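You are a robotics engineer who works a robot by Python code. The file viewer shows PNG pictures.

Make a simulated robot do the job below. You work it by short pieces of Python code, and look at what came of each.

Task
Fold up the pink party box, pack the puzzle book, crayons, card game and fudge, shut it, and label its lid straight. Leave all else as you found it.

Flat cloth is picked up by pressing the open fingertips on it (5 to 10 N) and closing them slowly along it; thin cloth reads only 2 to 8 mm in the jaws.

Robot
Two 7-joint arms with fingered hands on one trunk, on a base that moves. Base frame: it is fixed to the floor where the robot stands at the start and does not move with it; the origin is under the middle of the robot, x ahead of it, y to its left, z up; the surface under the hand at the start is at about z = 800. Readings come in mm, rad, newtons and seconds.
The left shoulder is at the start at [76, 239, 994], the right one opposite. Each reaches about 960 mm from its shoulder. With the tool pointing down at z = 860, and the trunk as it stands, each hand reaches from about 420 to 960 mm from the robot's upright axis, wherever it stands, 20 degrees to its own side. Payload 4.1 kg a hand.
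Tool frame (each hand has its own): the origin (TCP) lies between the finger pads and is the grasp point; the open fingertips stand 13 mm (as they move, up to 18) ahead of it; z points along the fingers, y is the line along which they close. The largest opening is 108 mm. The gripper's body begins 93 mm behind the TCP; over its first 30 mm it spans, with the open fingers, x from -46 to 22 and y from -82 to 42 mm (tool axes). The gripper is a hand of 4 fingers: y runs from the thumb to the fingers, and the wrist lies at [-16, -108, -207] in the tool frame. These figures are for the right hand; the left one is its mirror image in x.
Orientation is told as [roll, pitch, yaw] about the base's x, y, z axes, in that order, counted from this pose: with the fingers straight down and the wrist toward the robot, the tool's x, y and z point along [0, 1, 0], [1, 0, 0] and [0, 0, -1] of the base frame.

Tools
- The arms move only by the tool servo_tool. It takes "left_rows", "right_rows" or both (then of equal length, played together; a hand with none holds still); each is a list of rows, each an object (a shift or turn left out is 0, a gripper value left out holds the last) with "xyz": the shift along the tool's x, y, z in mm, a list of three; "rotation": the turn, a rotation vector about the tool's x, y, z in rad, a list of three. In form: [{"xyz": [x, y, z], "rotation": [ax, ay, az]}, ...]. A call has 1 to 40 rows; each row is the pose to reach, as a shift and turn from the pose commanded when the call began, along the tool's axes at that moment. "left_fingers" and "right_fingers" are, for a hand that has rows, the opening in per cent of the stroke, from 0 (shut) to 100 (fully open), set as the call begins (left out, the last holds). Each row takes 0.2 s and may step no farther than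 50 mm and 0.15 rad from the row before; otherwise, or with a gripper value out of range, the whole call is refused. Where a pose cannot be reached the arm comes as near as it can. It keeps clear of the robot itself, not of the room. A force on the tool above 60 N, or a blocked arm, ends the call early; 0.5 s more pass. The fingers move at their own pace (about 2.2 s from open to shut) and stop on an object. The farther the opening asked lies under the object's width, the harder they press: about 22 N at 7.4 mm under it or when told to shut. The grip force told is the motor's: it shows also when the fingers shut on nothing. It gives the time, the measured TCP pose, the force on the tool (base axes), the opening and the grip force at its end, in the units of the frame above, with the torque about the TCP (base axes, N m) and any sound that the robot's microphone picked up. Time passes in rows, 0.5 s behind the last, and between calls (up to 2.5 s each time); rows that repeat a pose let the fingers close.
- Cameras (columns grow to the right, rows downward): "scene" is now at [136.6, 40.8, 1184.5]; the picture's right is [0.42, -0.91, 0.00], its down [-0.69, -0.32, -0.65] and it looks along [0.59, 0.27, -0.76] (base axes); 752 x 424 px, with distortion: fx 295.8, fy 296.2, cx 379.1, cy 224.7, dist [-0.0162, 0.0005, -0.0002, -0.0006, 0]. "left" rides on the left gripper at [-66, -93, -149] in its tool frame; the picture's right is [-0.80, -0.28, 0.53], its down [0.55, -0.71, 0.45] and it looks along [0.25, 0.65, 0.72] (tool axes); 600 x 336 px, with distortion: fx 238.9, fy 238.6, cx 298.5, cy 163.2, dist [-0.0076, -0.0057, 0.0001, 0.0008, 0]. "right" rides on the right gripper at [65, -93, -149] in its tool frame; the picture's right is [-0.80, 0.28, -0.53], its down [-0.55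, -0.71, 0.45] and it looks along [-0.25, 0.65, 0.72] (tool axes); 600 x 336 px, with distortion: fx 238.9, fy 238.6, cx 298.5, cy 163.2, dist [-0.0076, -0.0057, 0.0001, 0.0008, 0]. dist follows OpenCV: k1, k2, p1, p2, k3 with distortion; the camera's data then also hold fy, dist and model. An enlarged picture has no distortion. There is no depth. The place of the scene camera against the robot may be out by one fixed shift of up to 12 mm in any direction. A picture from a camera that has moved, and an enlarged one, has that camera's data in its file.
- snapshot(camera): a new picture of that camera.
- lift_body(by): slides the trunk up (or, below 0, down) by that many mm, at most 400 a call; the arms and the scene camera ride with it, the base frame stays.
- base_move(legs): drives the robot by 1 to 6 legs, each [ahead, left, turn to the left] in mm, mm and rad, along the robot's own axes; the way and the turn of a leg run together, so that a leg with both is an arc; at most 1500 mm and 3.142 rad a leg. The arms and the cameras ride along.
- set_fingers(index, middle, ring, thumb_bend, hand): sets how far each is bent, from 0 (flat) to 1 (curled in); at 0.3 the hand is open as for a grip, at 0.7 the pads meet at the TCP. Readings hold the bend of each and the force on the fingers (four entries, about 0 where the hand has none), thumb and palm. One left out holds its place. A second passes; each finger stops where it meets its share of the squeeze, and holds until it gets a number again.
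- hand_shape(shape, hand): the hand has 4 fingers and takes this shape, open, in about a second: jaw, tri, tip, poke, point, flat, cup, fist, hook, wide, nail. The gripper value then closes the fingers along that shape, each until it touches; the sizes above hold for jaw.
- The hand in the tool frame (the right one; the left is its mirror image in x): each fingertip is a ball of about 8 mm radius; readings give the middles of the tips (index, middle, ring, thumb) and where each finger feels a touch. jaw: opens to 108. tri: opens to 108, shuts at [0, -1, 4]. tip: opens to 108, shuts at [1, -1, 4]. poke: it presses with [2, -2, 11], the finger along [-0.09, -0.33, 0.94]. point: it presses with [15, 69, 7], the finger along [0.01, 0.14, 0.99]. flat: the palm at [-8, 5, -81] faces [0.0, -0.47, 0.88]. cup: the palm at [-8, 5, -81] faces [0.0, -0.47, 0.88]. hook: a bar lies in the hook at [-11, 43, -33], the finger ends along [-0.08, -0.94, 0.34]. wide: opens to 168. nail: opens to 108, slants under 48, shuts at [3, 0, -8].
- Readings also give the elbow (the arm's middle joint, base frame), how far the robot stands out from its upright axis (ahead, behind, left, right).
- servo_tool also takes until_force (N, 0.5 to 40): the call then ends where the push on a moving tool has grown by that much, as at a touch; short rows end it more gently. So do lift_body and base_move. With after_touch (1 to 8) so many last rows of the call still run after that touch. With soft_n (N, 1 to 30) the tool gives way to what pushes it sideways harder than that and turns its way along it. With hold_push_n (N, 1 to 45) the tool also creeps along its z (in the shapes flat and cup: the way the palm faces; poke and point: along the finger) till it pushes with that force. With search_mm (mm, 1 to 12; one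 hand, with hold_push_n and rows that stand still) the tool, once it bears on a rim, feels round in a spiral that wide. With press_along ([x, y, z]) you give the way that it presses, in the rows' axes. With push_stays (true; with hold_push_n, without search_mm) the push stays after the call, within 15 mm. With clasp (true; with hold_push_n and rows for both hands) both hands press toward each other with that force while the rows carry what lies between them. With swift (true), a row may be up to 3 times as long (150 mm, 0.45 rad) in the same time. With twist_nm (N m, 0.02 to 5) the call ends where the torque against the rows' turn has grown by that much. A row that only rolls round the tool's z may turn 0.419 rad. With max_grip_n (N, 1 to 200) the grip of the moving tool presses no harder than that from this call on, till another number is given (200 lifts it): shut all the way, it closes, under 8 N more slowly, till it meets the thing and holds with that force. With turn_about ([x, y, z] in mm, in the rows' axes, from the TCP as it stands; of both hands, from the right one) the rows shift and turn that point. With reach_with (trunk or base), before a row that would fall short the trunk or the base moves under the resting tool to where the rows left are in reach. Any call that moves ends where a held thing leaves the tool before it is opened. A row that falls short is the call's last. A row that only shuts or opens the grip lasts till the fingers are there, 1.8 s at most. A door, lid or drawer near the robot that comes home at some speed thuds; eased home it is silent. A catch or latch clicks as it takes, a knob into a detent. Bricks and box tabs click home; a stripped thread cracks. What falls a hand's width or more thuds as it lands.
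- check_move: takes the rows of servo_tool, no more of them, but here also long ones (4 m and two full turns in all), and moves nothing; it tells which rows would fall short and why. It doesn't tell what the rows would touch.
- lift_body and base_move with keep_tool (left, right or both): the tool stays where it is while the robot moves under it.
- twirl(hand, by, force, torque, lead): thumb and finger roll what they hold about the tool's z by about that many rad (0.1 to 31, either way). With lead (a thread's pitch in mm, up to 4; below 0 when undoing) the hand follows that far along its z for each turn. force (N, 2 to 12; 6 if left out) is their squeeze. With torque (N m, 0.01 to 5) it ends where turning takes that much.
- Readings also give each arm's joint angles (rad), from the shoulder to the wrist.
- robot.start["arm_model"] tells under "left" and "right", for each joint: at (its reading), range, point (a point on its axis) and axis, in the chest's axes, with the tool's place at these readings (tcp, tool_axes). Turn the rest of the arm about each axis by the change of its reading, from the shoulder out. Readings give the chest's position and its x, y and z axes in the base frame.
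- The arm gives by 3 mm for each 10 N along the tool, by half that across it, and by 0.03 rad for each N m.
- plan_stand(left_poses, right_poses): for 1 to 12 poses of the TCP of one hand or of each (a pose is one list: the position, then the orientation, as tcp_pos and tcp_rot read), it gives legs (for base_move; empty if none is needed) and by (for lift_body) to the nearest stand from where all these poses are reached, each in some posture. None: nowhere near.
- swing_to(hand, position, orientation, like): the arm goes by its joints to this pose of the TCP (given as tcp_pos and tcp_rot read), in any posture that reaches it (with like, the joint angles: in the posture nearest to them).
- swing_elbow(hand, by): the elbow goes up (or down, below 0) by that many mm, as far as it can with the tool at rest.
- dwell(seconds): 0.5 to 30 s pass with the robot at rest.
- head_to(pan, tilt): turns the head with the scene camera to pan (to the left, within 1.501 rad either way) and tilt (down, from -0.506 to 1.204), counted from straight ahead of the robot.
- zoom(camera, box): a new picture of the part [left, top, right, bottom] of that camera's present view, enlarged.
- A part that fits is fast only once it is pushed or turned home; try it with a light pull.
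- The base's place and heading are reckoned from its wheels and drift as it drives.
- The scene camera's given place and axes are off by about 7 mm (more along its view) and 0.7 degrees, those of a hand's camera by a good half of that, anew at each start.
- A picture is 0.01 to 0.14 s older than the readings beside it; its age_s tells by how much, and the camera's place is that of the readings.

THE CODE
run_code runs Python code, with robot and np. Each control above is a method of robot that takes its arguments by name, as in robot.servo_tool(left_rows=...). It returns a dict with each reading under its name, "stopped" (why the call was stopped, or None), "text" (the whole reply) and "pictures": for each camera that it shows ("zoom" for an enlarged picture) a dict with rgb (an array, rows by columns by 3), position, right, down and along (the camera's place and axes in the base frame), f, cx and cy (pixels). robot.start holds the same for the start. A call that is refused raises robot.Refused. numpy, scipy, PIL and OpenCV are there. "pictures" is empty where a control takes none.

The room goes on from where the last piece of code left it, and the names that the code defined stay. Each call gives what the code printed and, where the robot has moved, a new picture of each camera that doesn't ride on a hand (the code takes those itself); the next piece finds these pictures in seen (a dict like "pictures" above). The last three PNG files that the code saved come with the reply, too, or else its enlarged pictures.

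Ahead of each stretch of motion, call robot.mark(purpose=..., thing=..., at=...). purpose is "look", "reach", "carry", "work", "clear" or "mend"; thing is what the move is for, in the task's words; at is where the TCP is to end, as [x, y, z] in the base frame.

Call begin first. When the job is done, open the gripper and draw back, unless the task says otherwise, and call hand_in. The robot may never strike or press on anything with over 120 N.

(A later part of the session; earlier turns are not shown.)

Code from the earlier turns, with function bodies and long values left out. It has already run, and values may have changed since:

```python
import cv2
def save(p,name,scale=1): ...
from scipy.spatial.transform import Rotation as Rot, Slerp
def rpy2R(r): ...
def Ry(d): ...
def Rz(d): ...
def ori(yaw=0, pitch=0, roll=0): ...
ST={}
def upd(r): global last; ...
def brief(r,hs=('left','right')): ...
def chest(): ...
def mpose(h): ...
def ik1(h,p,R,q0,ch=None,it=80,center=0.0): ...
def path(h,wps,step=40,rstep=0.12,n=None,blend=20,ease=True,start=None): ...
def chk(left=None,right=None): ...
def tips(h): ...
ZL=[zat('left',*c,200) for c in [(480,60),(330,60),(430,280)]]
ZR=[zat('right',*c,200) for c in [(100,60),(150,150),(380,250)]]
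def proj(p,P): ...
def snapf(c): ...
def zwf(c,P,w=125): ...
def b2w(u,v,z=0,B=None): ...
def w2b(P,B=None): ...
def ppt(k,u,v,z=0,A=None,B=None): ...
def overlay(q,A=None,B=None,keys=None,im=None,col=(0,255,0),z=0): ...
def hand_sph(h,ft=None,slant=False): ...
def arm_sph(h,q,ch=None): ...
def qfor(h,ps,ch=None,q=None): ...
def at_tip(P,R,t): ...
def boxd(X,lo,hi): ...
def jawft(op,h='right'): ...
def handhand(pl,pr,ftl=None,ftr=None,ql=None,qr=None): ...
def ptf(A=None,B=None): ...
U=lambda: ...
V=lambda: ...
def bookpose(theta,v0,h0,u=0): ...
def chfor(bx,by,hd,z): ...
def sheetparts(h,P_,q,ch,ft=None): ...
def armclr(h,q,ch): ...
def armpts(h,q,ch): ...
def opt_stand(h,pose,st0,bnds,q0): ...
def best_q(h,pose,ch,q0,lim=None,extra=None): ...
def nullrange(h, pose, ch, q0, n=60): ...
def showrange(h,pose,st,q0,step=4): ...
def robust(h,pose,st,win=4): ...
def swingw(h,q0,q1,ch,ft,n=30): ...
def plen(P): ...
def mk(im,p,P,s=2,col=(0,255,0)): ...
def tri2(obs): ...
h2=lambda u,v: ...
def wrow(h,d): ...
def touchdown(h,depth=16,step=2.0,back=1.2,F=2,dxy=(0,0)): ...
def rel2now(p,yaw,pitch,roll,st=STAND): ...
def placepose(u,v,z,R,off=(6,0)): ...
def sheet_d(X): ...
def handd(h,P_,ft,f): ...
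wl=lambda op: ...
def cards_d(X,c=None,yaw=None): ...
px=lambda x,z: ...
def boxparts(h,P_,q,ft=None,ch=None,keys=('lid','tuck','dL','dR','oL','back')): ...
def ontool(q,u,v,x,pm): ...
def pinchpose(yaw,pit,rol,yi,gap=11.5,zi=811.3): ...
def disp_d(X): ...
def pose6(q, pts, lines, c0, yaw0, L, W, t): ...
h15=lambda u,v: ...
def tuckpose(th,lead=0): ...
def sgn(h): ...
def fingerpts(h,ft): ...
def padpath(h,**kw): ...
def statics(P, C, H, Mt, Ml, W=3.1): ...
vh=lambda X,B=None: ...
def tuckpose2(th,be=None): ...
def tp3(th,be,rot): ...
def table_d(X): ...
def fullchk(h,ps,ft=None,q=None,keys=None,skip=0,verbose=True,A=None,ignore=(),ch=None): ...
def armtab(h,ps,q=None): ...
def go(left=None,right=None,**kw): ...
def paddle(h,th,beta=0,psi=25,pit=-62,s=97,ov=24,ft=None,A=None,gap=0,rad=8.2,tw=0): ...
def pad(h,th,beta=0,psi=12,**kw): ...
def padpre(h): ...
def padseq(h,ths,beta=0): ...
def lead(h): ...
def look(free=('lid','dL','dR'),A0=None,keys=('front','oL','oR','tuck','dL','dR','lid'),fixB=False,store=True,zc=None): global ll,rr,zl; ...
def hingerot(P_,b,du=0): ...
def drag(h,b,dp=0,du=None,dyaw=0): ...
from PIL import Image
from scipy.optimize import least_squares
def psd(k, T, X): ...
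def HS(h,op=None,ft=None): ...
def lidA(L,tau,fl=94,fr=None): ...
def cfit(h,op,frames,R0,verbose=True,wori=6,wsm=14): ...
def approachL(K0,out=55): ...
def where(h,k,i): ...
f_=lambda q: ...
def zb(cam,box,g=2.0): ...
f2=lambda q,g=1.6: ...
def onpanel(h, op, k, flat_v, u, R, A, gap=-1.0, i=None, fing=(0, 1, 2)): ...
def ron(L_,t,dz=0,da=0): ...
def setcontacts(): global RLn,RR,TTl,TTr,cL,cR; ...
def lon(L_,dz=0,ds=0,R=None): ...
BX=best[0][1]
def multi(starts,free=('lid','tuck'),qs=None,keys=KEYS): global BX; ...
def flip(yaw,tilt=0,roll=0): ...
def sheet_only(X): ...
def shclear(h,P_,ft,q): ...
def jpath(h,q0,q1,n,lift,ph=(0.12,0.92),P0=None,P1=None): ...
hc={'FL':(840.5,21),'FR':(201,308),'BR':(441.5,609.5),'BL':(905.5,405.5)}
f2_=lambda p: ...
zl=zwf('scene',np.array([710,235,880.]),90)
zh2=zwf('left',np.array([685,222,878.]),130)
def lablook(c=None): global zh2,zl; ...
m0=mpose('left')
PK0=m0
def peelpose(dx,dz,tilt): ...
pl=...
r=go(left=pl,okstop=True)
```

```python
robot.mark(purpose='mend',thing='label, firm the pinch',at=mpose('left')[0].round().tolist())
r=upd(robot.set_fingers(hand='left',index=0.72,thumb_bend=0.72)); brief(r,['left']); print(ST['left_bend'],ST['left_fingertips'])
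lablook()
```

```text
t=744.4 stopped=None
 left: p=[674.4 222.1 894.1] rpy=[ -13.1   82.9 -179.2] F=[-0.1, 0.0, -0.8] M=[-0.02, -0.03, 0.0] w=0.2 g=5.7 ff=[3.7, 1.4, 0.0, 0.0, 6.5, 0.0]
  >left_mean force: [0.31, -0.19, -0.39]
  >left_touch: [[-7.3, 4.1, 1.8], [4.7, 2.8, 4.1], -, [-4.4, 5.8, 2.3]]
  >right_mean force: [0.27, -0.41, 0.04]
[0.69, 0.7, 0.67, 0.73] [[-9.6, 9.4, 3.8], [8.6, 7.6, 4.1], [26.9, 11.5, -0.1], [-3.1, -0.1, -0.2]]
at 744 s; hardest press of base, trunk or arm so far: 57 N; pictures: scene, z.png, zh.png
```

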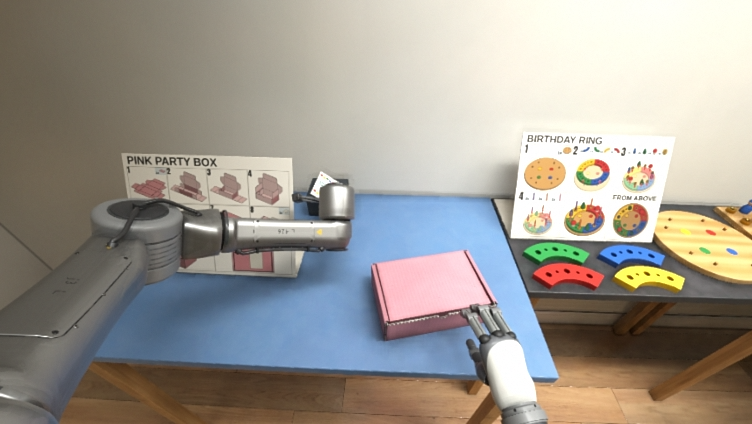

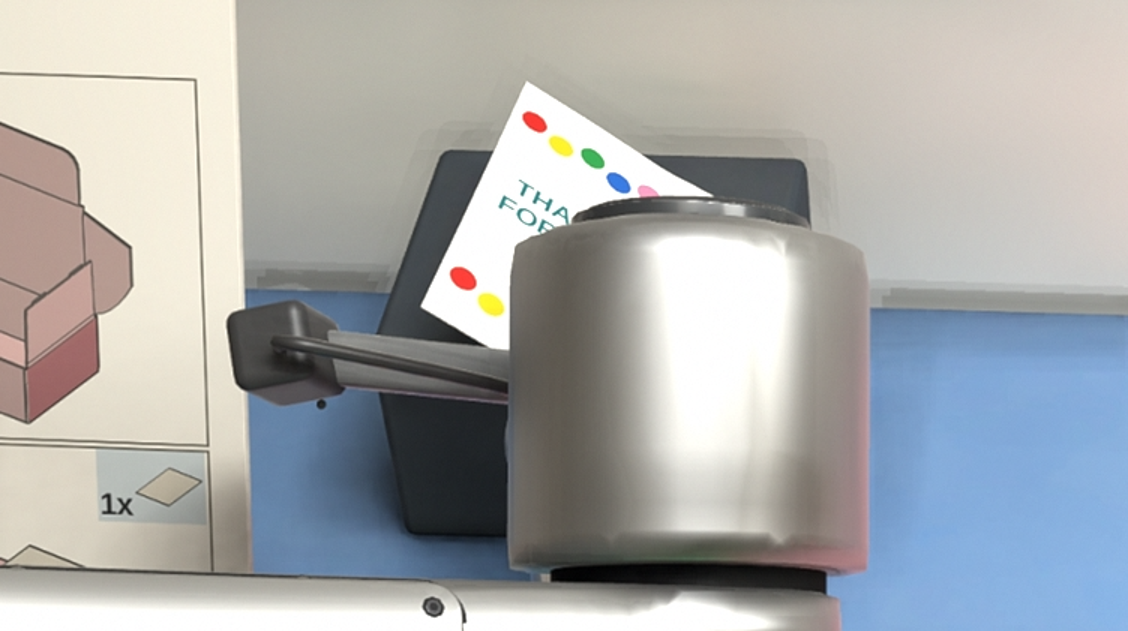

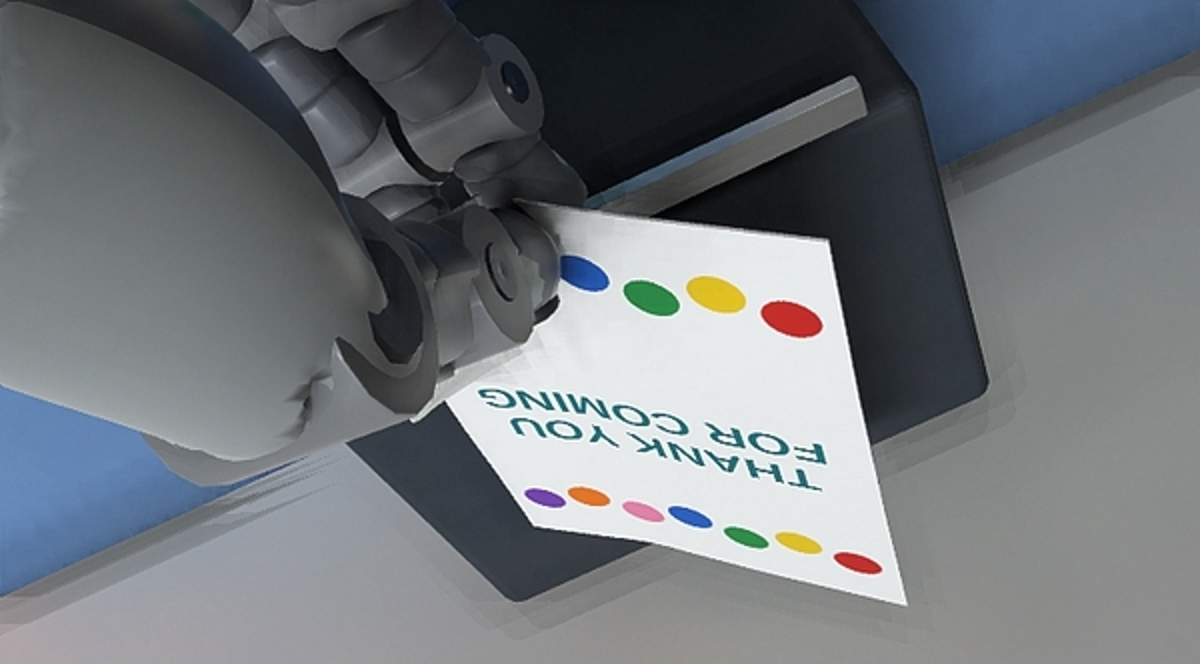

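```python
LW,LL=76.2,114.3
cor={'FL':(LW/2,-LL/2),'FR':(-LW/2,-LL/2),'BR':(-LW/2,LL/2),'BL':(LW/2,LL/2)}  # (left, back)
Hh=cv2.getPerspectiveTransform(np.float32([hc[k] for k in cor]),np.float32([cor[k] for k in cor]))
cols=['red','yellow','green','blue','pink','orange','purple']
fpx=[(797.5,130),(712,153.5),(633.5,204),(546,228),(470.5,276.5),(381.5,301),(311,348)]; bpx=[(853,387.5),(786,408),(722,446),(654,467),(592,503),(521.5,524.5),(462,560)]
DF=cv2.perspectiveTransform(np.float32([fpx]),Hh)[0]; DB=cv2.perspectiveTransform(np.float32([bpx]),Hh)[0]; print(DF.round(1).tolist(),DB.round(1).tolist())
LP={**cor,**{'f'+c:tuple(p) for c,p in zip(cols,DF)},**{'b'+c:tuple(p) for c,p in zip(cols,DB)}}
def labpnp(obs,x0,sc=2,verbose=True):
    # obs: list of (pic, {name:(u,v) in the enlarged save}); x = centre, rotvec of (back,left,up) frame
    def pts(x,names): R=Rot.from_rotvec(x[3:6]).as_matrix(); return np.array([x[:3]+R@np.array([LP[n][1],LP[n][0],0]) for n in names])
    def res(x): return np.concatenate([(proj(q,pts(x,list(d)))-(np.array(list(d.values()))/sc-0.5+0.5/sc)).ravel() for q,d in obs])
    s=least_squares(res,x0,x_scale=[1,1,1,.01,.01,.01]); R=Rot.from_rotvec(s.x[3:]).as_matrix()
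    if verbose: print('c',s.x[:3].round(1),'ypr',Rot.from_matrix(R).as_euler('ZYX',degrees=True).round(1),'rms',np.sqrt((s.fun**2).mean()).round(2),{k:pts(s.x,[k])[0].round().tolist() for k in cor})
    return s.x[:3],R
d={'FL':(828,240),'BL':(906,605),'fred':(791,318.5),'fyellow':(715.5,294),'fgreen':(651,297.5),'fblue':(583,273),'bred':(858,563),'byellow':(798.5,543),'bgreen':(746,538),'bblue':(690,517)}
c_,R_=labpnp([(zh2,d)],np.array([725,235,895,0.5,0,0]))
for n_,px in(('BR',(535,525)),('bpurple',(544,497)),('borange',(589,496)),('bpink',(643,511))):
    print(n_,proj(zh2,c_+R_@np.array([LP[n_][1],LP[n_][0],0]))[0]*2,px)
p,R=mpose('left'); print('in tool: centre',R.T@(c_-p),'long',R.T@R_[:,0],'left',R.T@R_[:,1])
```

```text
[[31.0, -38.099998474121094], [20.700000762939453, -41.400001525878906], [10.300000190734863, -37.900001525878906], [-0.10000000149011612, -41.29999923706055], [-10.300000190734863, -38.0], [-20.700000762939453, -41.400001525878906], [-30.700000762939453, -37.900001525878906]] [[30.899999618530273, 42.0], [20.700000762939453, 38.79999923706055], [10.199999809265137, 42.20000076293945], [0.0, 39.099998474121094], [-10.300000190734863, 42.099998474121094], [-20.799999237060547, 38.70000076293945], [-31.0, 42.099998474121094]]
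c [724.2 231.5 894.5] ypr [-5.1 -1.2 35.5] rms 0.55 {'FL': [670.0, 267.0, 915.0], 'FR': [665.0, 206.0, 871.0], 'BR': [779.0, 195.0, 874.0], 'BL': [783.0, 257.0, 918.0]}
BR [534.52 516.93] (535, 525)
bpurple [545.34 490.92] (544, 497)
borange [587.91 493.93] (589, 496)
bpink [641.91 513.2 ] (643, 511)
in tool: centre [ 2.77 -6.56 50.15] long [ 0.32 -0.14  0.94] left [-0.79 -0.59  0.18]
at 744 s; hardest press of base, trunk or arm so far: 57 N; pictures: none, as the robot has not moved
```

```python
p,R=mpose('left'); IH=(R.T@(c_-p),R.T@R_)
UL,VL=-20.,2.
def lidz(v): return w2b(ppt('lid',0,153.6+(77.5-v),-1.5))[2]
def labpose(tilt,lift=0,du=0,dv=0,dyaw=0):
    far=b2w(UL+du,VL+dv+LL/2,lidz(VL+LL/2)+0.5+lift); Rl=Rz(np.degrees(BX[2])+dyaw)@Ry(tilt); return far-Rl[:,0]*LL/2,Rl
def handfor(L_): R=L_[1]@IH[1].T; return (L_[0]-R@IH[0],R)
Pp=handfor(labpose(9)); print(Pp[0].round(),np.round(w2b(Pp[0])),Pp[1].round(2))
ch0=chest()
for dx,dy,dth in[(0,0,0),(0,-100,0),(0,-180,0),(-30,-250,0),(0,-150,12),(0,-220,12)]:
    ch=(ch0[0]+[dx,dy,0],Rz(dth)@ch0[1])
    for seed in([1.2,0.4,-1.6,1.7,0.5,-1.5,-0.5],):
        q,e,pts,mg=ik1('left',*Pp,seed,ch,it=200); print((dx,dy,dth),pts[3].round(),pts[5].round(),end=''); fullchk('left',[Pp],q=q,ch=ch)
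```

```text
[362. -95. 906.] [-31. -44. 102.] [[ 0.56 -0.13  0.81]
 [-0.68 -0.63  0.37]
 [ 0.46 -0.77 -0.45]]
(0, 0, 0) [ 275.  222. 1085.] [ 217. -114. 1088.]   left 1 err 0.0 mg 0.3 [(3, 'lid', 'index', 0), (6, 'tuck', 'index', 0), (8, 'front', 'index', 0), (41, 'dR', 'ring', 0), (42, 'iR', 'ring', 0)] q [ 1.25  0.11 -1.5   1.87  0.58 -1.68 -0.38]
(0, -100, 0) [ 277.  221. 1086.] [ 217. -114. 1088.]   left 1 err 0.001 mg 0.3 [(3, 'lid', 'index', 0), (6, 'tuck', 'index', 0), (8, 'front', 'index', 0), (41, 'dR', 'ring', 0), (42, 'iR', 'ring', 0)] q [ 1.19  0.36 -1.53  2.13  0.53 -1.68 -0.37]
(0, -180, 0) [ 261.  223. 1096.] [ 217. -114. 1088.]   left 1 err 0.001 mg 0.2 [(3, 'lid', 'index', 0), (6, 'tuck', 'index', 0), (8, 'front', 'index', 0), (41, 'dR', 'ring', 0), (42, 'iR', 'ring', 0)] q [ 1.14  0.57 -1.55  2.29  0.47 -1.63 -0.4 ]
(-30, -250, 0) [ 205.  225. 1121.] [ 217. -114. 1088.]   left 1 err 0.0 mg 0.17 [(3, 'lid', 'index', 0), (6, 'tuck', 'index', 0), (8, 'front', 'index', 0), (41, 'dR', 'ring', 0), (42, 'iR', 'ring', 0)] q [ 1.12  0.78 -1.55  2.31  0.46 -1.47 -0.49]
(0, -150, 12) [ 221.  227. 1093.] [ 217. -114. 1088.]   left 1 err 0.001 mg 0.4 [(3, 'lid', 'index', 0), (6, 'tuck', 'index', 0), (8, 'front', 'index', 0), (41, 'dR', 'ring', 0), (42, 'iR', 'ring', 0)] q [ 1.23  0.29 -1.56  2.08  0.53 -1.56 -0.5 ]
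(0, -220, 12) [ 200.  226. 1103.] [ 217. -114. 1088.]   left 1 err 0.001 mg 0.28 [(3, 'lid', 'index', 0), (6, 'tuck', 'index', 0), (8, 'front', 'index', 0), (41, 'dR', 'ring', 0), (42, 'iR', 'ring', 0)] q [ 1.2   0.48 -1.57  2.2   0.49 -1.51 -0.53]
at 744 s; hardest press of base, trunk or arm so far: 57 N; pictures: none, as the robot has not moved
```

```python
yb=np.degrees(BX[2])
def labpts(P_):
    c=P_[0]+P_[1]@IH[0]; R=P_[1]@IH[1]; return np.array([c+R@np.array([b,a,0]) for a in np.linspace(-LW/2,LW/2,3) for b in np.linspace(-LL/2,LL/2,4)])
def labclear(ps,skip=0):
    T=ptf(); out={}
    for i,P_ in enumerate(ps):
        if i<skip: continue
        X=labpts(P_)
        for k,d in dict(box=np.min([psd(k,T,X)[0] for k in('lid','oL','oR','back','front')],0),sheet=sheet_only(X),disp=boxd(X,[694,178,800],[822,296,874])).items():
            if k not in out or d.min()<out[k][0]: out[k]=(round(d.min()),i)
    return out
m0=mpose('left'); HOV=handfor(labpose(7,lift=38,dv=-4))
Rm=lambda f:Rot.from_rotvec(f*Rot.from_matrix(HOV[1]@m0[1].T).as_rotvec()).as_matrix()@m0[1]
wps=[(m0[0]+[-8,-4,26],Rm(0.03)),(np.array([590,150,945.]),Rm(0.25)),(np.array([430,-20,958.]),Rm(0.85)),HOV]
pl=path('left',wps,step=28,rstep=0.08,blend=40); n=len(pl); print(n,labclear(pl,1))
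fullchk('left',pl,skip=1); print([shclear('left',p,None,k[0]) for p,k in zip(pl,qfor('left',pl))][:8])
RF=6
for yw,pt in((75,-8),(60,-8),(90,-8),(45,-5)):
    RW=ori(yb+yw,pt,0); WP=(b2w(-85,42,140),RW); r0=mpose('right')
    Rr=lambda f:Rot.from_rotvec(f*Rot.from_matrix(RW@r0[1].T).as_rotvec()).as_matrix()@r0[1]
    pr=path('right',[(r0[0]+[-2,-35,45],Rr(0.08)),(b2w(-150,-50,150),Rr(0.5)),WP],n=n-3,blend=40); pr+=[pr[-1]]*3
    print(yw,pt); fullchk('right',pr,ft=[jawft(max(RF,45-9*i)) for i in range(n)],skip=1)
    ol=qfor('left',pl); or_=qfor('right',pr); print('   ',min(handhand(a,b,None,jawft(RF),ql=k1[0],qr=k2[0]) for a,b,k1,k2 in zip(pl,pr,ol,or_)), 'q6',round(max(k[0][5] for k in or_),2),'q7',round(max(k[0][6] for k in or_),2),or_[-1][2].round())
```

```text
21 {'box': (39, 20), 'sheet': (73, 4), 'disp': (24, 1)}
   left 21 err 0.0 mg 0.14 [(27, 'room', 'index_tip', 1), (37, 'lid', 'index', 20), (37, 'tuck', 'index', 20), (38, 'front', 'index', 20), (46, 'back', 'index', 8)] q [ 1.15  0.06 -1.37  1.89  0.47 -1.84 -0.52]
[(33, 'cam'), (50, 'cam'), (69, 'cam'), (86, 'thumb'), (98, 'thumb'), (108, 'index'), (118, 'index_tip'), (132, 'index_tip')]
75 -8
   right 21 err 0.508 mg 0.0 [(48, 'front', 'thumb_tip', 5), (49, 'oR', 'thumb_tip', 6), (50, 'iR', 'thumb_tip', 5), (50, 'lid', 'thumb_tip', 17), (51, 'dR', 'thumb_tip', 16)] q [ 1.98  0.98 -2.54  1.82 -1.59 -0.25  2.97]
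    (32.0, 'ring_tip', 'index') q6 -0.25 q7 2.97 [ 231. -366. 1401.]
60 -8
   right 21 err 0.307 mg 0.0 [(48, 'front', 'thumb_tip', 5), (49, 'oR', 'thumb_tip', 6), (50, 'iR', 'thumb_tip', 6), (50, 'lid', 'thumb_tip', 17), (52, 'dR', 'thumb_tip', 16)] q [ 1.15  1.17 -1.39  1.57 -0.9   0.68  2.11]
    (35.3, 'ring', 'index') q6 0.68 q7 2.97 [ 188. -478. 1202.]
90 -8
   right 21 err 0.636 mg 0.0 [(48, 'front', 'thumb_tip', 5), (49, 'oR', 'thumb_tip', 5), (50, 'iR', 'thumb_tip', 5), (50, 'lid', 'thumb_tip', 17), (51, 'dR', 'thumb_tip', 16)] q [ 1.98  0.96 -2.54  1.81 -1.83 -0.31  2.97]
    (29.8, 'ring_tip', 'index') q6 -0.31 q7 2.97 [ 234. -361. 1402.]
45 -5
   right 21 err 0.0 mg 0.13 [(49, 'front', 'thumb_tip', 6), (49, 'oR', 'thumb_tip', 6), (50, 'iR', 'thumb_tip', 6), (51, 'lid', 'thumb_tip', 20), (52, 'dR', 'thumb_tip', 15)] q [ 1.71  1.16 -2.24  1.83 -0.16  0.14  1.78]
    (38.8, 'ring_tip', 'index') q6 0.14 q7 2.15 [ 208. -440. 1330.]
at 744 s; hardest press of base, trunk or arm so far: 57 N; pictures: none, as the robot has not moved
```

```python
RF=12; ftr=jawft(RF); PLACE=handfor(labpose(8)); qlp=qfor('left',pl+[PLACE])[-1][0]
def rpin(Rw,u,v,dz=0,i=3,ft=None): return at_tip(b2w(u,v,lidz(v)+8+dz),Rw,(ftr if ft is None else ft)[i])
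RES={}
for rpy_ in[(-24,-31,80),(-24,-31,65),(-15,-30,55),(-10,-25,45),(-25,-20,60),(-35,-30,85)]:
    RW=rpy2R(np.radians(rpy_)); PIN=rpin(RW,UL,44); WP=(PIN[0]-U()*62+[0,0,48],RW); r0=mpose('right')
    Rr=lambda f:Rot.from_rotvec(f*Rot.from_matrix(RW@r0[1].T).as_rotvec()).as_matrix()@r0[1]
    pr=path('right',[(r0[0]+[-2,-35,45],Rr(0.08)),(b2w(-140,-45,150),Rr(0.5)),WP],n=n-3,blend=40); pr+=[pr[-1]]*3; RES[rpy_]=pr
    print(rpy_); fullchk('right',pr+[PIN],ft=[jawft(max(RF,45-9*i)) for i in range(n+1)],skip=1,ignore=[('lid','thumb_tip')])
    ol=qfor('left',pl); or_=qfor('right',pr+[PIN]); print('   ',min(handhand(a,b,None,ftr,ql=k1[0],qr=k2[0]) for a,b,k1,k2 in zip(pl,pr,ol,or_)),handhand(PLACE,PIN,None,ftr,ql=qlp,qr=or_[-1][0]), 'q6',round(max(k[0][5] for k in or_),2),'q7',round(max(k[0][6] for k in or_),2),or_[-1][2].round(),[np.round(w2b(PIN[0]+RW@t)).tolist() for t in ftr])
```

```text
(-24, -31, 80)
   right 22 err 0.073 mg 0.0 [(11, 'lid', 'index_tip', 21), (22, 'back', 'middle_tip', 21), (44, 'front', 'thumb_tip', 6), (45, 'oR', 'thumb_tip', 6), (46, 'iR', 'thumb_tip', 6)] q [ 1.69  0.89 -2.46  1.7  -1.56 -0.76  2.91]
    (23.9, 'ring_tip', 'index') (-34.3, 'palm', 'cam') q6 -0.38 q7 2.97 [ 268. -365. 1304.] [[9.0, 48.0, 96.0], [-2.0, 62.0, 103.0], [-13.0, 74.0, 112.0], [-20.0, 44.0, 85.0]]
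(-24, -31, 65)
   right 22 err 0.0 mg 0.19 [(11, 'lid', 'index_tip', 21), (20, 'back', 'middle_tip', 21), (44, 'front', 'thumb_tip', 6), (45, 'oR', 'thumb_tip', 7), (46, 'iR', 'thumb_tip', 7)] q [ 1.09  1.11 -1.71  1.88 -1.   -0.43  2.01]
    (-14.9, 'palm', 'cam') (-33.7, 'palm', 'cam') q6 -0.16 q7 2.29 [ 191. -471. 1166.] [[7.0, 55.0, 96.0], [-7.0, 66.0, 103.0], [-21.0, 74.0, 112.0], [-20.0, 44.0, 85.0]]
(-15, -30, 55)
   right 22 err 0.0 mg 0.18 [(11, 'lid', 'index_tip', 21), (17, 'back', 'middle_tip', 21), (45, 'front', 'thumb_tip', 6), (45, 'oR', 'thumb_tip', 7), (46, 'iR', 'thumb_tip', 7)] q [ 1.1   1.11 -1.72  1.92 -0.77 -0.46  1.94]
    (-14.6, 'palm', 'cam') (-26.1, 'palm', 'cam') q6 -0.24 q7 2.24 [ 193. -470. 1168.] [[5.0, 59.0, 96.0], [-11.0, 69.0, 101.0], [-26.0, 77.0, 108.0], [-20.0, 44.0, 85.0]]
(-10, -25, 45)
   right 22 err 0.0 mg 0.16 [(10, 'lid', 'index_tip', 21), (13, 'back', 'middle_tip', 21), (45, 'front', 'thumb_tip', 6), (46, 'iR', 'thumb_tip', 7), (46, 'oR', 'thumb_tip', 7)] q [ 1.11  1.08 -1.7   2.02 -0.36 -0.6   1.67]
    (-15.5, 'palm', 'cam') (-13.6, 'palm', 'fore') q6 -0.43 q7 2.12 [ 198. -463. 1165.] [[2.0, 63.0, 95.0], [-14.0, 72.0, 98.0], [-30.0, 78.0, 104.0], [-20.0, 44.0, 85.0]]
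(-25, -20, 60)
   right 22 err 0.001 mg 0.16 [(5, 'lid', 'index_tip', 21), (14, 'back', 'middle_tip', 21), (45, 'front', 'thumb_tip', 6), (46, 'oR', 'thumb_tip', 6), (47, 'iR', 'thumb_tip', 6)] q [ 1.18  1.07 -1.79  2.03 -0.37 -0.61  1.43]
    (-24.4, 'palm', 'cam') (-17.8, 'palm', 'fore') q6 -0.44 q7 2.04 [ 211. -453. 1181.] [[7.0, 58.0, 90.0], [-7.0, 69.0, 98.0], [-20.0, 77.0, 108.0], [-20.0, 44.0, 85.0]]
(-35, -30, 85)
   right 22 err 0.001 mg 0.0 [(9, 'lid', 'index_tip', 21), (24, 'back', 'middle_tip', 21), (44, 'front', 'thumb_tip', 6), (45, 'iR', 'thumb_tip', 6), (45, 'oR', 'thumb_tip', 6)] q [ 1.23  1.11 -1.78  1.76 -1.75 -0.37  2.63]
    (19.9, 'ring_tip', 'index') (-22.3, 'palm', 'cam') q6 -0.32 q7 2.97 [ 207. -460. 1202.] [[9.0, 46.0, 94.0], [-0.0, 60.0, 104.0], [-11.0, 69.0, 115.0], [-20.0, 44.0, 85.0]]
at 744 s; hardest press of base, trunk or arm so far: 57 N; pictures: none, as the robot has not moved
```

```python
rng=np.random.default_rng(1); cand=[]
A_r,r_r,nm_r=HS('right',RF); Tb=ptf()
SL=[(PLACE[0]+PLACE[1]@a,r,n) for a,r,n in hand_sph('left')]+arm_sph('left',qlp); SL+=[(HOV[0]+HOV[1]@a,r,n) for a,r,n in hand_sph('left')]; XL=np.array([s[0] for s in SL]); rL=np.array([s[1] for s in SL])
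for it in range(3000):
    rpy_=(rng.uniform(-70,30),rng.uniform(-60,10),rng.uniform(20,140)); RW=rpy2R(np.radians(rpy_)); i=int(np.argmin((ftr@RW.T)[:,2])); PIN=rpin(RW,UL-4,44,i=i); X=PIN[0]+A_r@RW.T
    dh=(np.linalg.norm(X[:,None]-XL[None],axis=2)-r_r[:,None]-rL[None]).min()
    if dh<22: continue
    own=np.array([x.startswith(['index','middle','ring','thumb'][i]) or x.endswith('_tip') for x in nm_r])
    db=np.min([psd(k,Tb,X)[0] for k in('lid','oR','back','front')],0)-r_r
    if db[~own].min()<8 or db.min()<-1.5: continue
    cand.append((rpy_,i,dh))
print(len(cand)); out=[]
for rpy_,i,dh in cand[:260]:
    RW=rpy2R(np.radians(rpy_)); PIN=rpin(RW,UL-4,44,i=i); WP=(PIN[0]-U()*50+[0,0,48],RW); r0=mpose('right')
    Rr=lambda f:Rot.from_rotvec(f*Rot.from_matrix(RW@r0[1].T).as_rotvec()).as_matrix()@r0[1]
    ps=[(r0[0]+[-2,-35,45],Rr(0.08))]+[((1-t)*b2w(-150,-60,150)+t*WP[0],Rr(0.3+0.7*t)) for t in np.linspace(0,1,8)]+[PIN]
    o=qfor('right',ps)
    if max(k[1] for k in o)>0.01: continue
    a=arm_sph('right',o[-1][0]); Xa=np.array([s[0] for s in a]); ra=np.array([s[1] for s in a]); da=(np.linalg.norm(Xa[:,None]-XL[None],axis=2)-ra[:,None]-rL[None]).min()
    out.append((round(min(dh,da)),round(min(k[3] for k in o[1:]),2),np.round(rpy_).tolist(),i,o[-1][0].round(2).tolist(),round(np.degrees(np.linalg.norm(Rot.from_matrix(RW@r0[1].T).as_rotvec())))))
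out.sort(key=lambda x:x[5]); 
for o in out[:25]: print(o)
print(len(out))
```

```text
1215
(-23, 0.18, [5.0, -5.0, 22.0], 3, [1.23, 1.04, -1.65, 2.08, 0.43, -0.8, 1.52], 54)
(25, 0.3, [23.0, -16.0, 34.0], 3, [1.09, 1.11, -1.59, 1.72, -0.64, 0.05, 2.43], 58)
(24, 0.27, [9.0, -11.0, 41.0], 3, [1.38, 1.08, -1.94, 1.9, 0.0, -0.2, 1.78], 59)
(7, 0.24, [2.0, -6.0, 42.0], 3, [1.43, 1.05, -1.93, 2.0, 0.38, -0.44, 1.4], 60)
(-30, 0.14, [3.0, 1.0, 26.0], 1, [1.29, 1.05, -1.69, 2.15, 0.58, -0.85, 1.4], 61)
(-23, 0.16, [0.0, 1.0, 33.0], 1, [1.35, 1.05, -1.77, 2.14, 0.58, -0.77, 1.32], 62)
(-35, 0.08, [-15.0, 5.0, 20.0], 0, [1.23, 0.91, -1.55, 2.15, 0.63, -1.33, 1.28], 64)
(39, 0.29, [15.0, -10.0, 44.0], 3, [1.37, 1.07, -1.92, 1.75, -0.27, 0.05, 2.08], 64)
(-22, 0.12, [-4.0, 5.0, 25.0], 0, [1.31, 1.02, -1.66, 2.13, 0.7, -0.98, 1.29], 64)
(2, 0.23, [27.0, -1.0, 21.0], 2, [1.28, 1.13, -1.79, 2.06, 0.4, -0.36, 1.81], 65)
(-46, 0.07, [-23.0, 4.0, 21.0], 0, [1.2, 0.84, -1.53, 2.15, 0.55, -1.5, 1.21], 65)
(-47, 0.08, [-25.0, 5.0, 29.0], 0, [1.23, 0.87, -1.59, 2.16, 0.52, -1.41, 1.12], 66)
(-4, 0.18, [19.0, 3.0, 23.0], 2, [1.36, 1.08, -1.8, 2.1, 0.67, -0.54, 1.57], 66)
(-56, 0.07, [-30.0, 3.0, 22.0], 0, [1.16, 0.77, -1.52, 2.13, 0.45, -1.63, 1.15], 66)
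(-1, 0.17, [10.0, 4.0, 29.0], 1, [1.41, 1.07, -1.83, 2.1, 0.73, -0.62, 1.38], 66)
(-10, 0.15, [15.0, 6.0, 23.0], 2, [1.37, 1.05, -1.75, 2.11, 0.76, -0.67, 1.48], 67)
(-31, 0.11, [-19.0, 7.0, 37.0], 0, [1.34, 0.96, -1.7, 2.15, 0.61, -1.11, 1.06], 68)
(-45, 0.11, [-24.0, 6.0, 38.0], 0, [1.3, 0.93, -1.68, 2.17, 0.52, -1.21, 1.03], 68)
(-26, 0.12, [-15.0, 7.0, 37.0], 0, [1.36, 0.97, -1.71, 2.14, 0.66, -1.04, 1.08], 68)
(-35, 0.11, [-21.0, 7.0, 37.0], 0, [1.33, 0.93, -1.68, 2.15, 0.6, -1.17, 1.04], 69)
(31, 0.18, [23.0, 1.0, 36.0], 2, [1.58, 1.06, -2.14, 1.97, 0.5, -0.08, 1.66], 71)
(-38, 0.1, [-26.0, 9.0, 38.0], 0, [1.32, 0.89, -1.67, 2.15, 0.58, -1.28, 0.99], 71)
(25, 0.29, [23.0, -5.0, 44.0], 2, [1.4, 1.1, -1.97, 1.78, -0.28, 0.18, 2.21], 72)
(-52, 0.08, [-36.0, 8.0, 33.0], 0, [1.23, 0.79, -1.6, 2.14, 0.46, -1.55, 0.97], 72)
(29, 0.22, [9.0, -2.0, 55.0], 1, [1.64, 1.03, -2.24, 1.84, 0.0, 0.08, 1.78], 73)
43
at 744 s; hardest press of base, trunk or arm so far: 57 N; pictures: none, as the robot has not moved
```

```python
RW=rpy2R(np.radians((12,-13,44))); PIN=rpin(RW,UL-4,44); WP=(PIN[0]-U()*62+V()*8+[0,0,50],RW); r0=mpose('right')
Rr=lambda f:Rot.from_rotvec(f*Rot.from_matrix(RW@r0[1].T).as_rotvec()).as_matrix()@r0[1]
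pr=path('right',[(r0[0]+[-2,-35,45],Rr(0.08)),(b2w(-140,-40,150),Rr(0.5)),WP],n=n-5,blend=40); pr+=[pr[-1]]*5
fullchk('right',pr+[PIN],ft=[jawft(max(RF,45-9*i)) for i in range(n+1)],skip=1,ignore=[('lid','thumb_tip')])
ol=qfor('left',pl); or_=qfor('right',pr+[PIN]); hh=[handhand(a,b,None,ftr,ql=k1[0],qr=k2[0]) for a,b,k1,k2 in zip(pl,pr,ol,or_)]; print(min(hh),handhand(PLACE,PIN,None,ftr,ql=qlp,qr=or_[-1][0]))
print([k[0].round(2).tolist() for k in or_[::3]])
chk(left=pl,right=pr)
```

```text
right 22 err 0.001 mg 0.14 [(3, 'back', 'middle_tip', 21), (3, 'lid', 'middle_tip', 21), (45, 'front', 'thumb_tip', 5), (47, 'iR', 'thumb_tip', 5), (47, 'oR', 'thumb_tip', 5)] q [ 1.34  1.09 -1.88  1.76 -0.44 -0.01  2.18]
(51.0, 'ring_tip', 'index_tip') (29.0, 'wrist', 'cam')
[[0.32, 1.08, -1.47, 2.24, -1.31, -1.31, 1.97], [0.42, 1.32, -1.44, 2.34, -1.15, -1.11, 2.07], [0.61, 1.49, -1.38, 2.24, -0.97, -0.68, 2.25], [0.84, 1.47, -1.42, 2.07, -0.75, -0.27, 2.22], [1.19, 1.36, -1.69, 1.92, -0.5, -0.05, 2.12], [1.37, 1.22, -1.83, 1.72, -0.41, 0.18, 2.15], [1.37, 1.22, -1.83, 1.72, -0.41, 0.18, 2.15], [1.34, 1.09, -1.88, 1.76, -0.44, -0.01, 2.18]]
every row is in reach
left fingertips at the last pose, as now bent (base frame): [[354.0, -93.0, 926.0], [364.0, -105.0, 936.0], [370.0, -121.0, 943.0], [355.0, -93.0, 938.0]]
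right fingertips at the last pose, as now bent (base frame): [[494.0, -90.0, 949.0], [508.0, -103.0, 945.0], [520.0, -114.0, 945.0], [458.0, -142.0, 933.0]]
at 744 s; hardest press of base, trunk or arm so far: 57 N; pictures: scene
```

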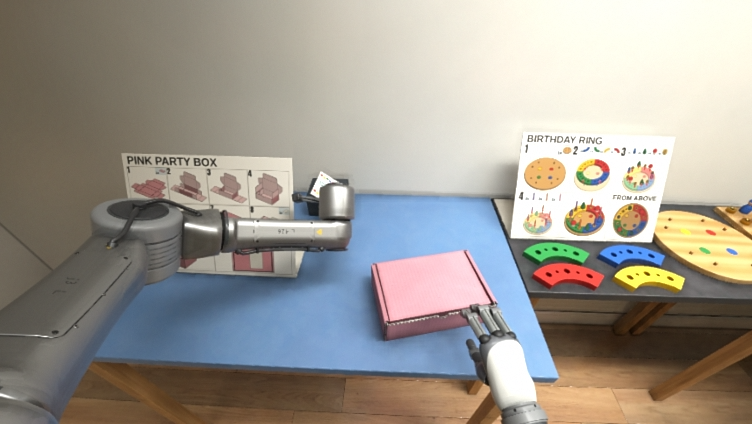

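```python
robot.mark(purpose='carry',thing='label',at=PLACE[0].round().tolist())
r=go(left=pl,right=pr,rf=RF,okstop=True); print(ST['left_fingertips'],ST['left_joint angles'],ST['right_joint angles'])
ll=snapf('left'); rr=snapf('right'); zl=zwf('scene',b2w(-20,0,100),200)
for q,nm_,s in((ll,'l.png',2),(rr,'r.png',2),(zl,'z.png',1.5)): save(overlay(q,keys=['lid','oL','oR','front']),nm_,s)
```

```text
t=749.2 stopped=None
 left: p=[359.4 -96.  939. ] rpy=[ 49.   50.9 -99.6] F=[-0.4, 0.4, 0.2] M=[0.01, -0.01, 0.03] w=0.2 g=5.6 ff=[3.8, 1.5, 0.0, 0.0, 6.3, 0.0]
 right: p=[ 478.7 -119.6  944. ] rpy=[ 11.9 -12.9  44. ] F=[0.1, 0.5, 0.5] M=[-0.03, 0.0, 0.0] w=12.6 g=0.1 ff=[0.0, 0.0, 0.0, 0.0, 0.0, 0.1]
  >left_touch: [[-6.8, 5.2, 1.7], [5.4, 2.5, 3.9], -, [-3.7, 4.9, 2.0]]
[[-9.6, 9.4, 3.8], [8.6, 7.6, 4.1], [26.9, 11.5, -0.1], [-3.1, -0.1, -0.2]] [1.351, 0.115, -1.51, 1.929, 0.642, -1.714, -0.311] [1.374, 1.229, -1.833, 1.737, -0.431, 0.178, 2.171]
at 749 s; hardest press of base, trunk or arm so far: 57 N; pictures: scene, l.png, r.png, z.png
```

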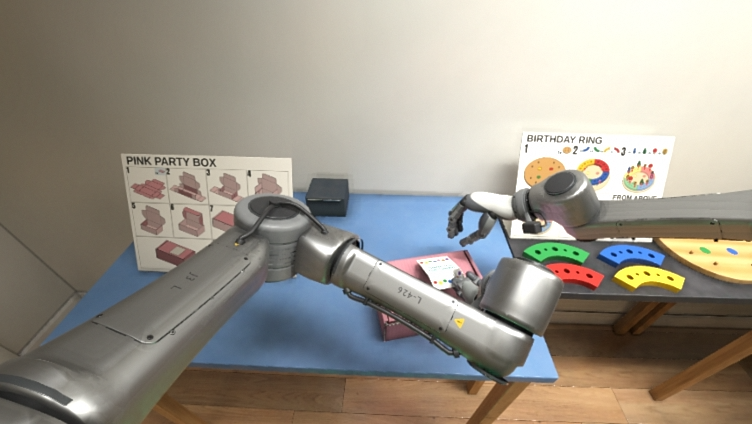

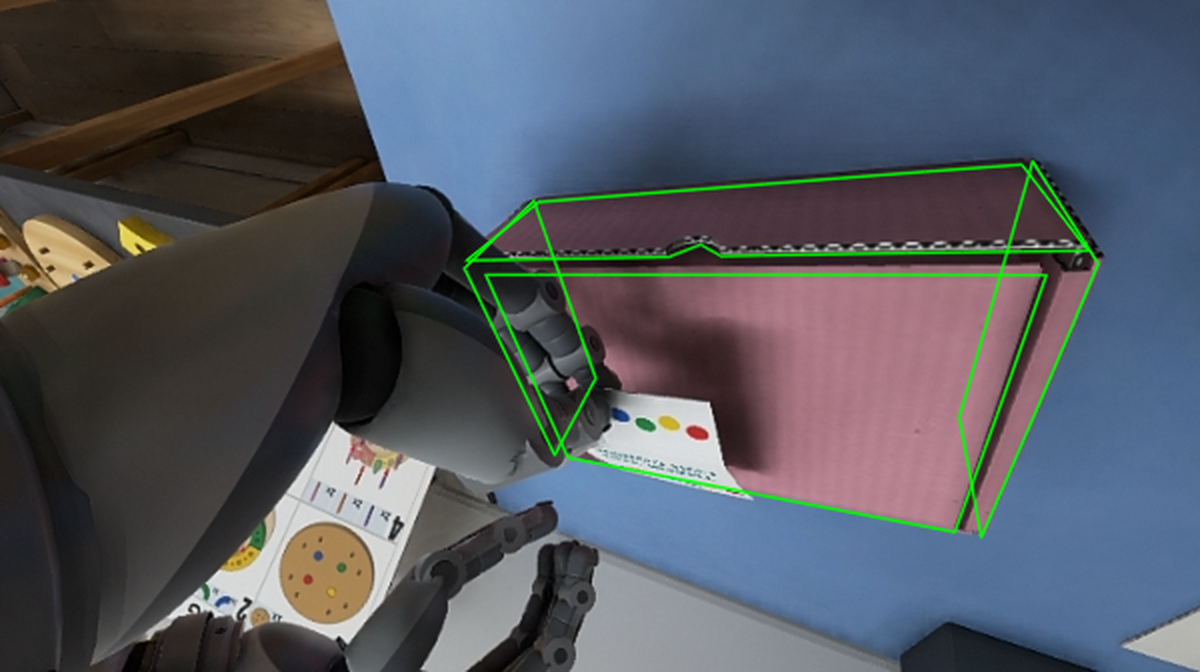

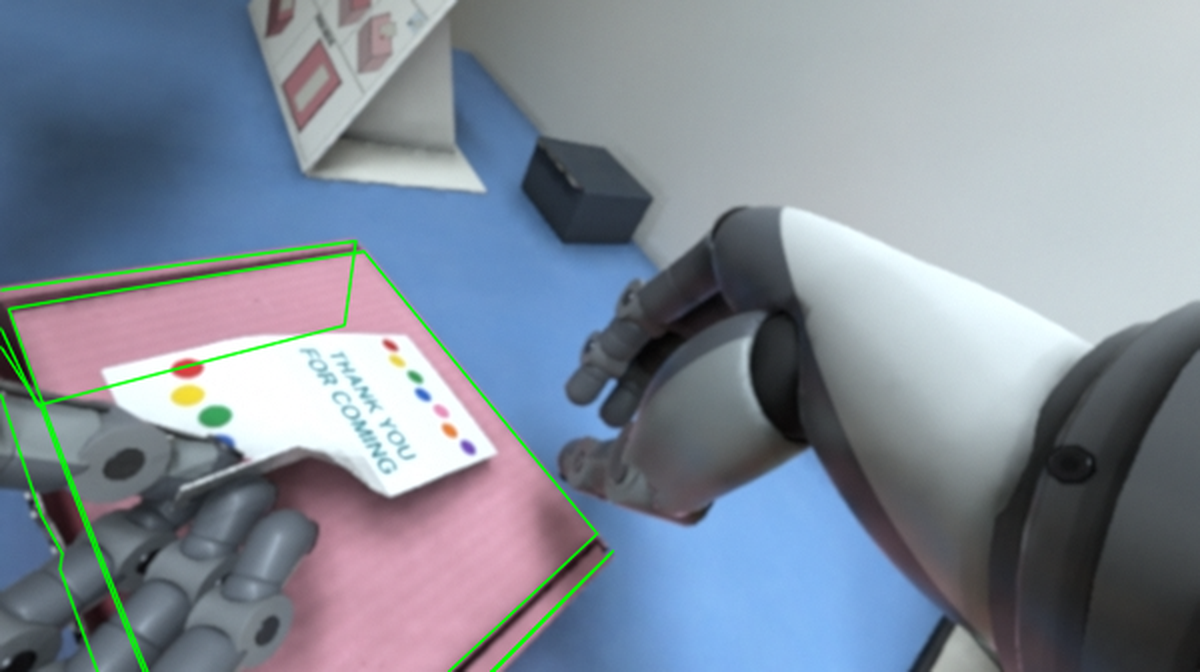

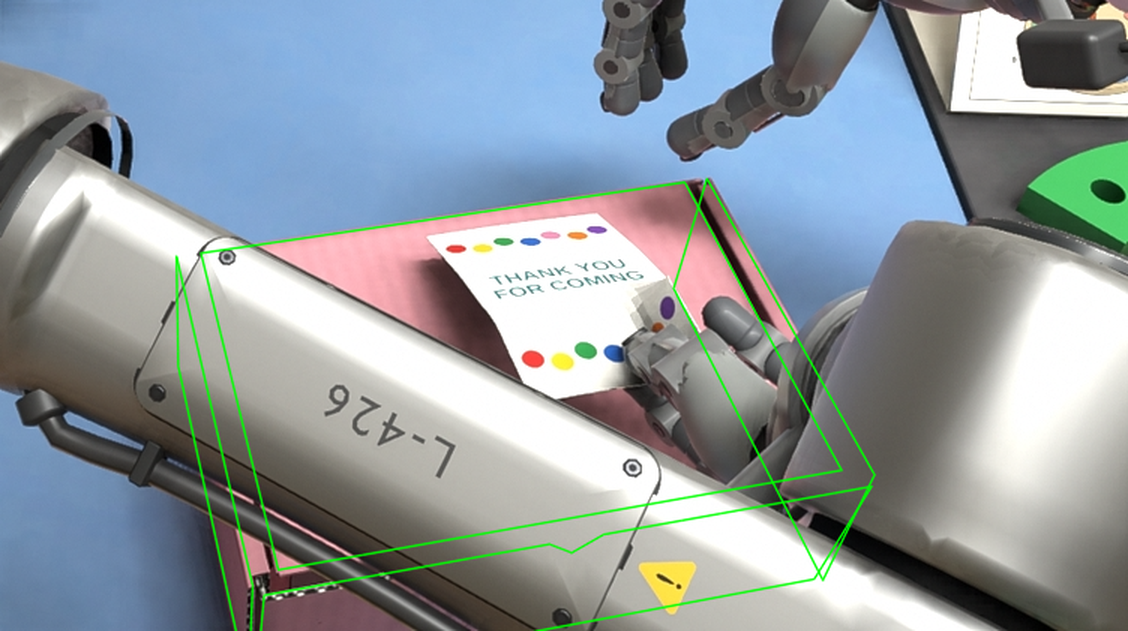

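```python
cpt=b2w(-20,10,115)
def three(c=None,ws=(130,240,200)):
    global ZS,ZR,ZL
    c=cpt if c is None else c
    ZS=zwf('scene',c,ws[0]); ZR=zwf('right',c,ws[1]); ZL=zwf('left',c,ws[2])
    for q,nm_ in((ZS,'z.png'),(ZR,'r.png'),(ZL,'l.png')): Image.fromarray(q['rgb']).resize((q['rgb'].shape[1]*2,q['rgb'].shape[0]*2),Image.BICUBIC).save(nm_)
three()
```

```text
at 749 s; hardest press of base, trunk or arm so far: 57 N; pictures: z.png, r.png, l.png
```

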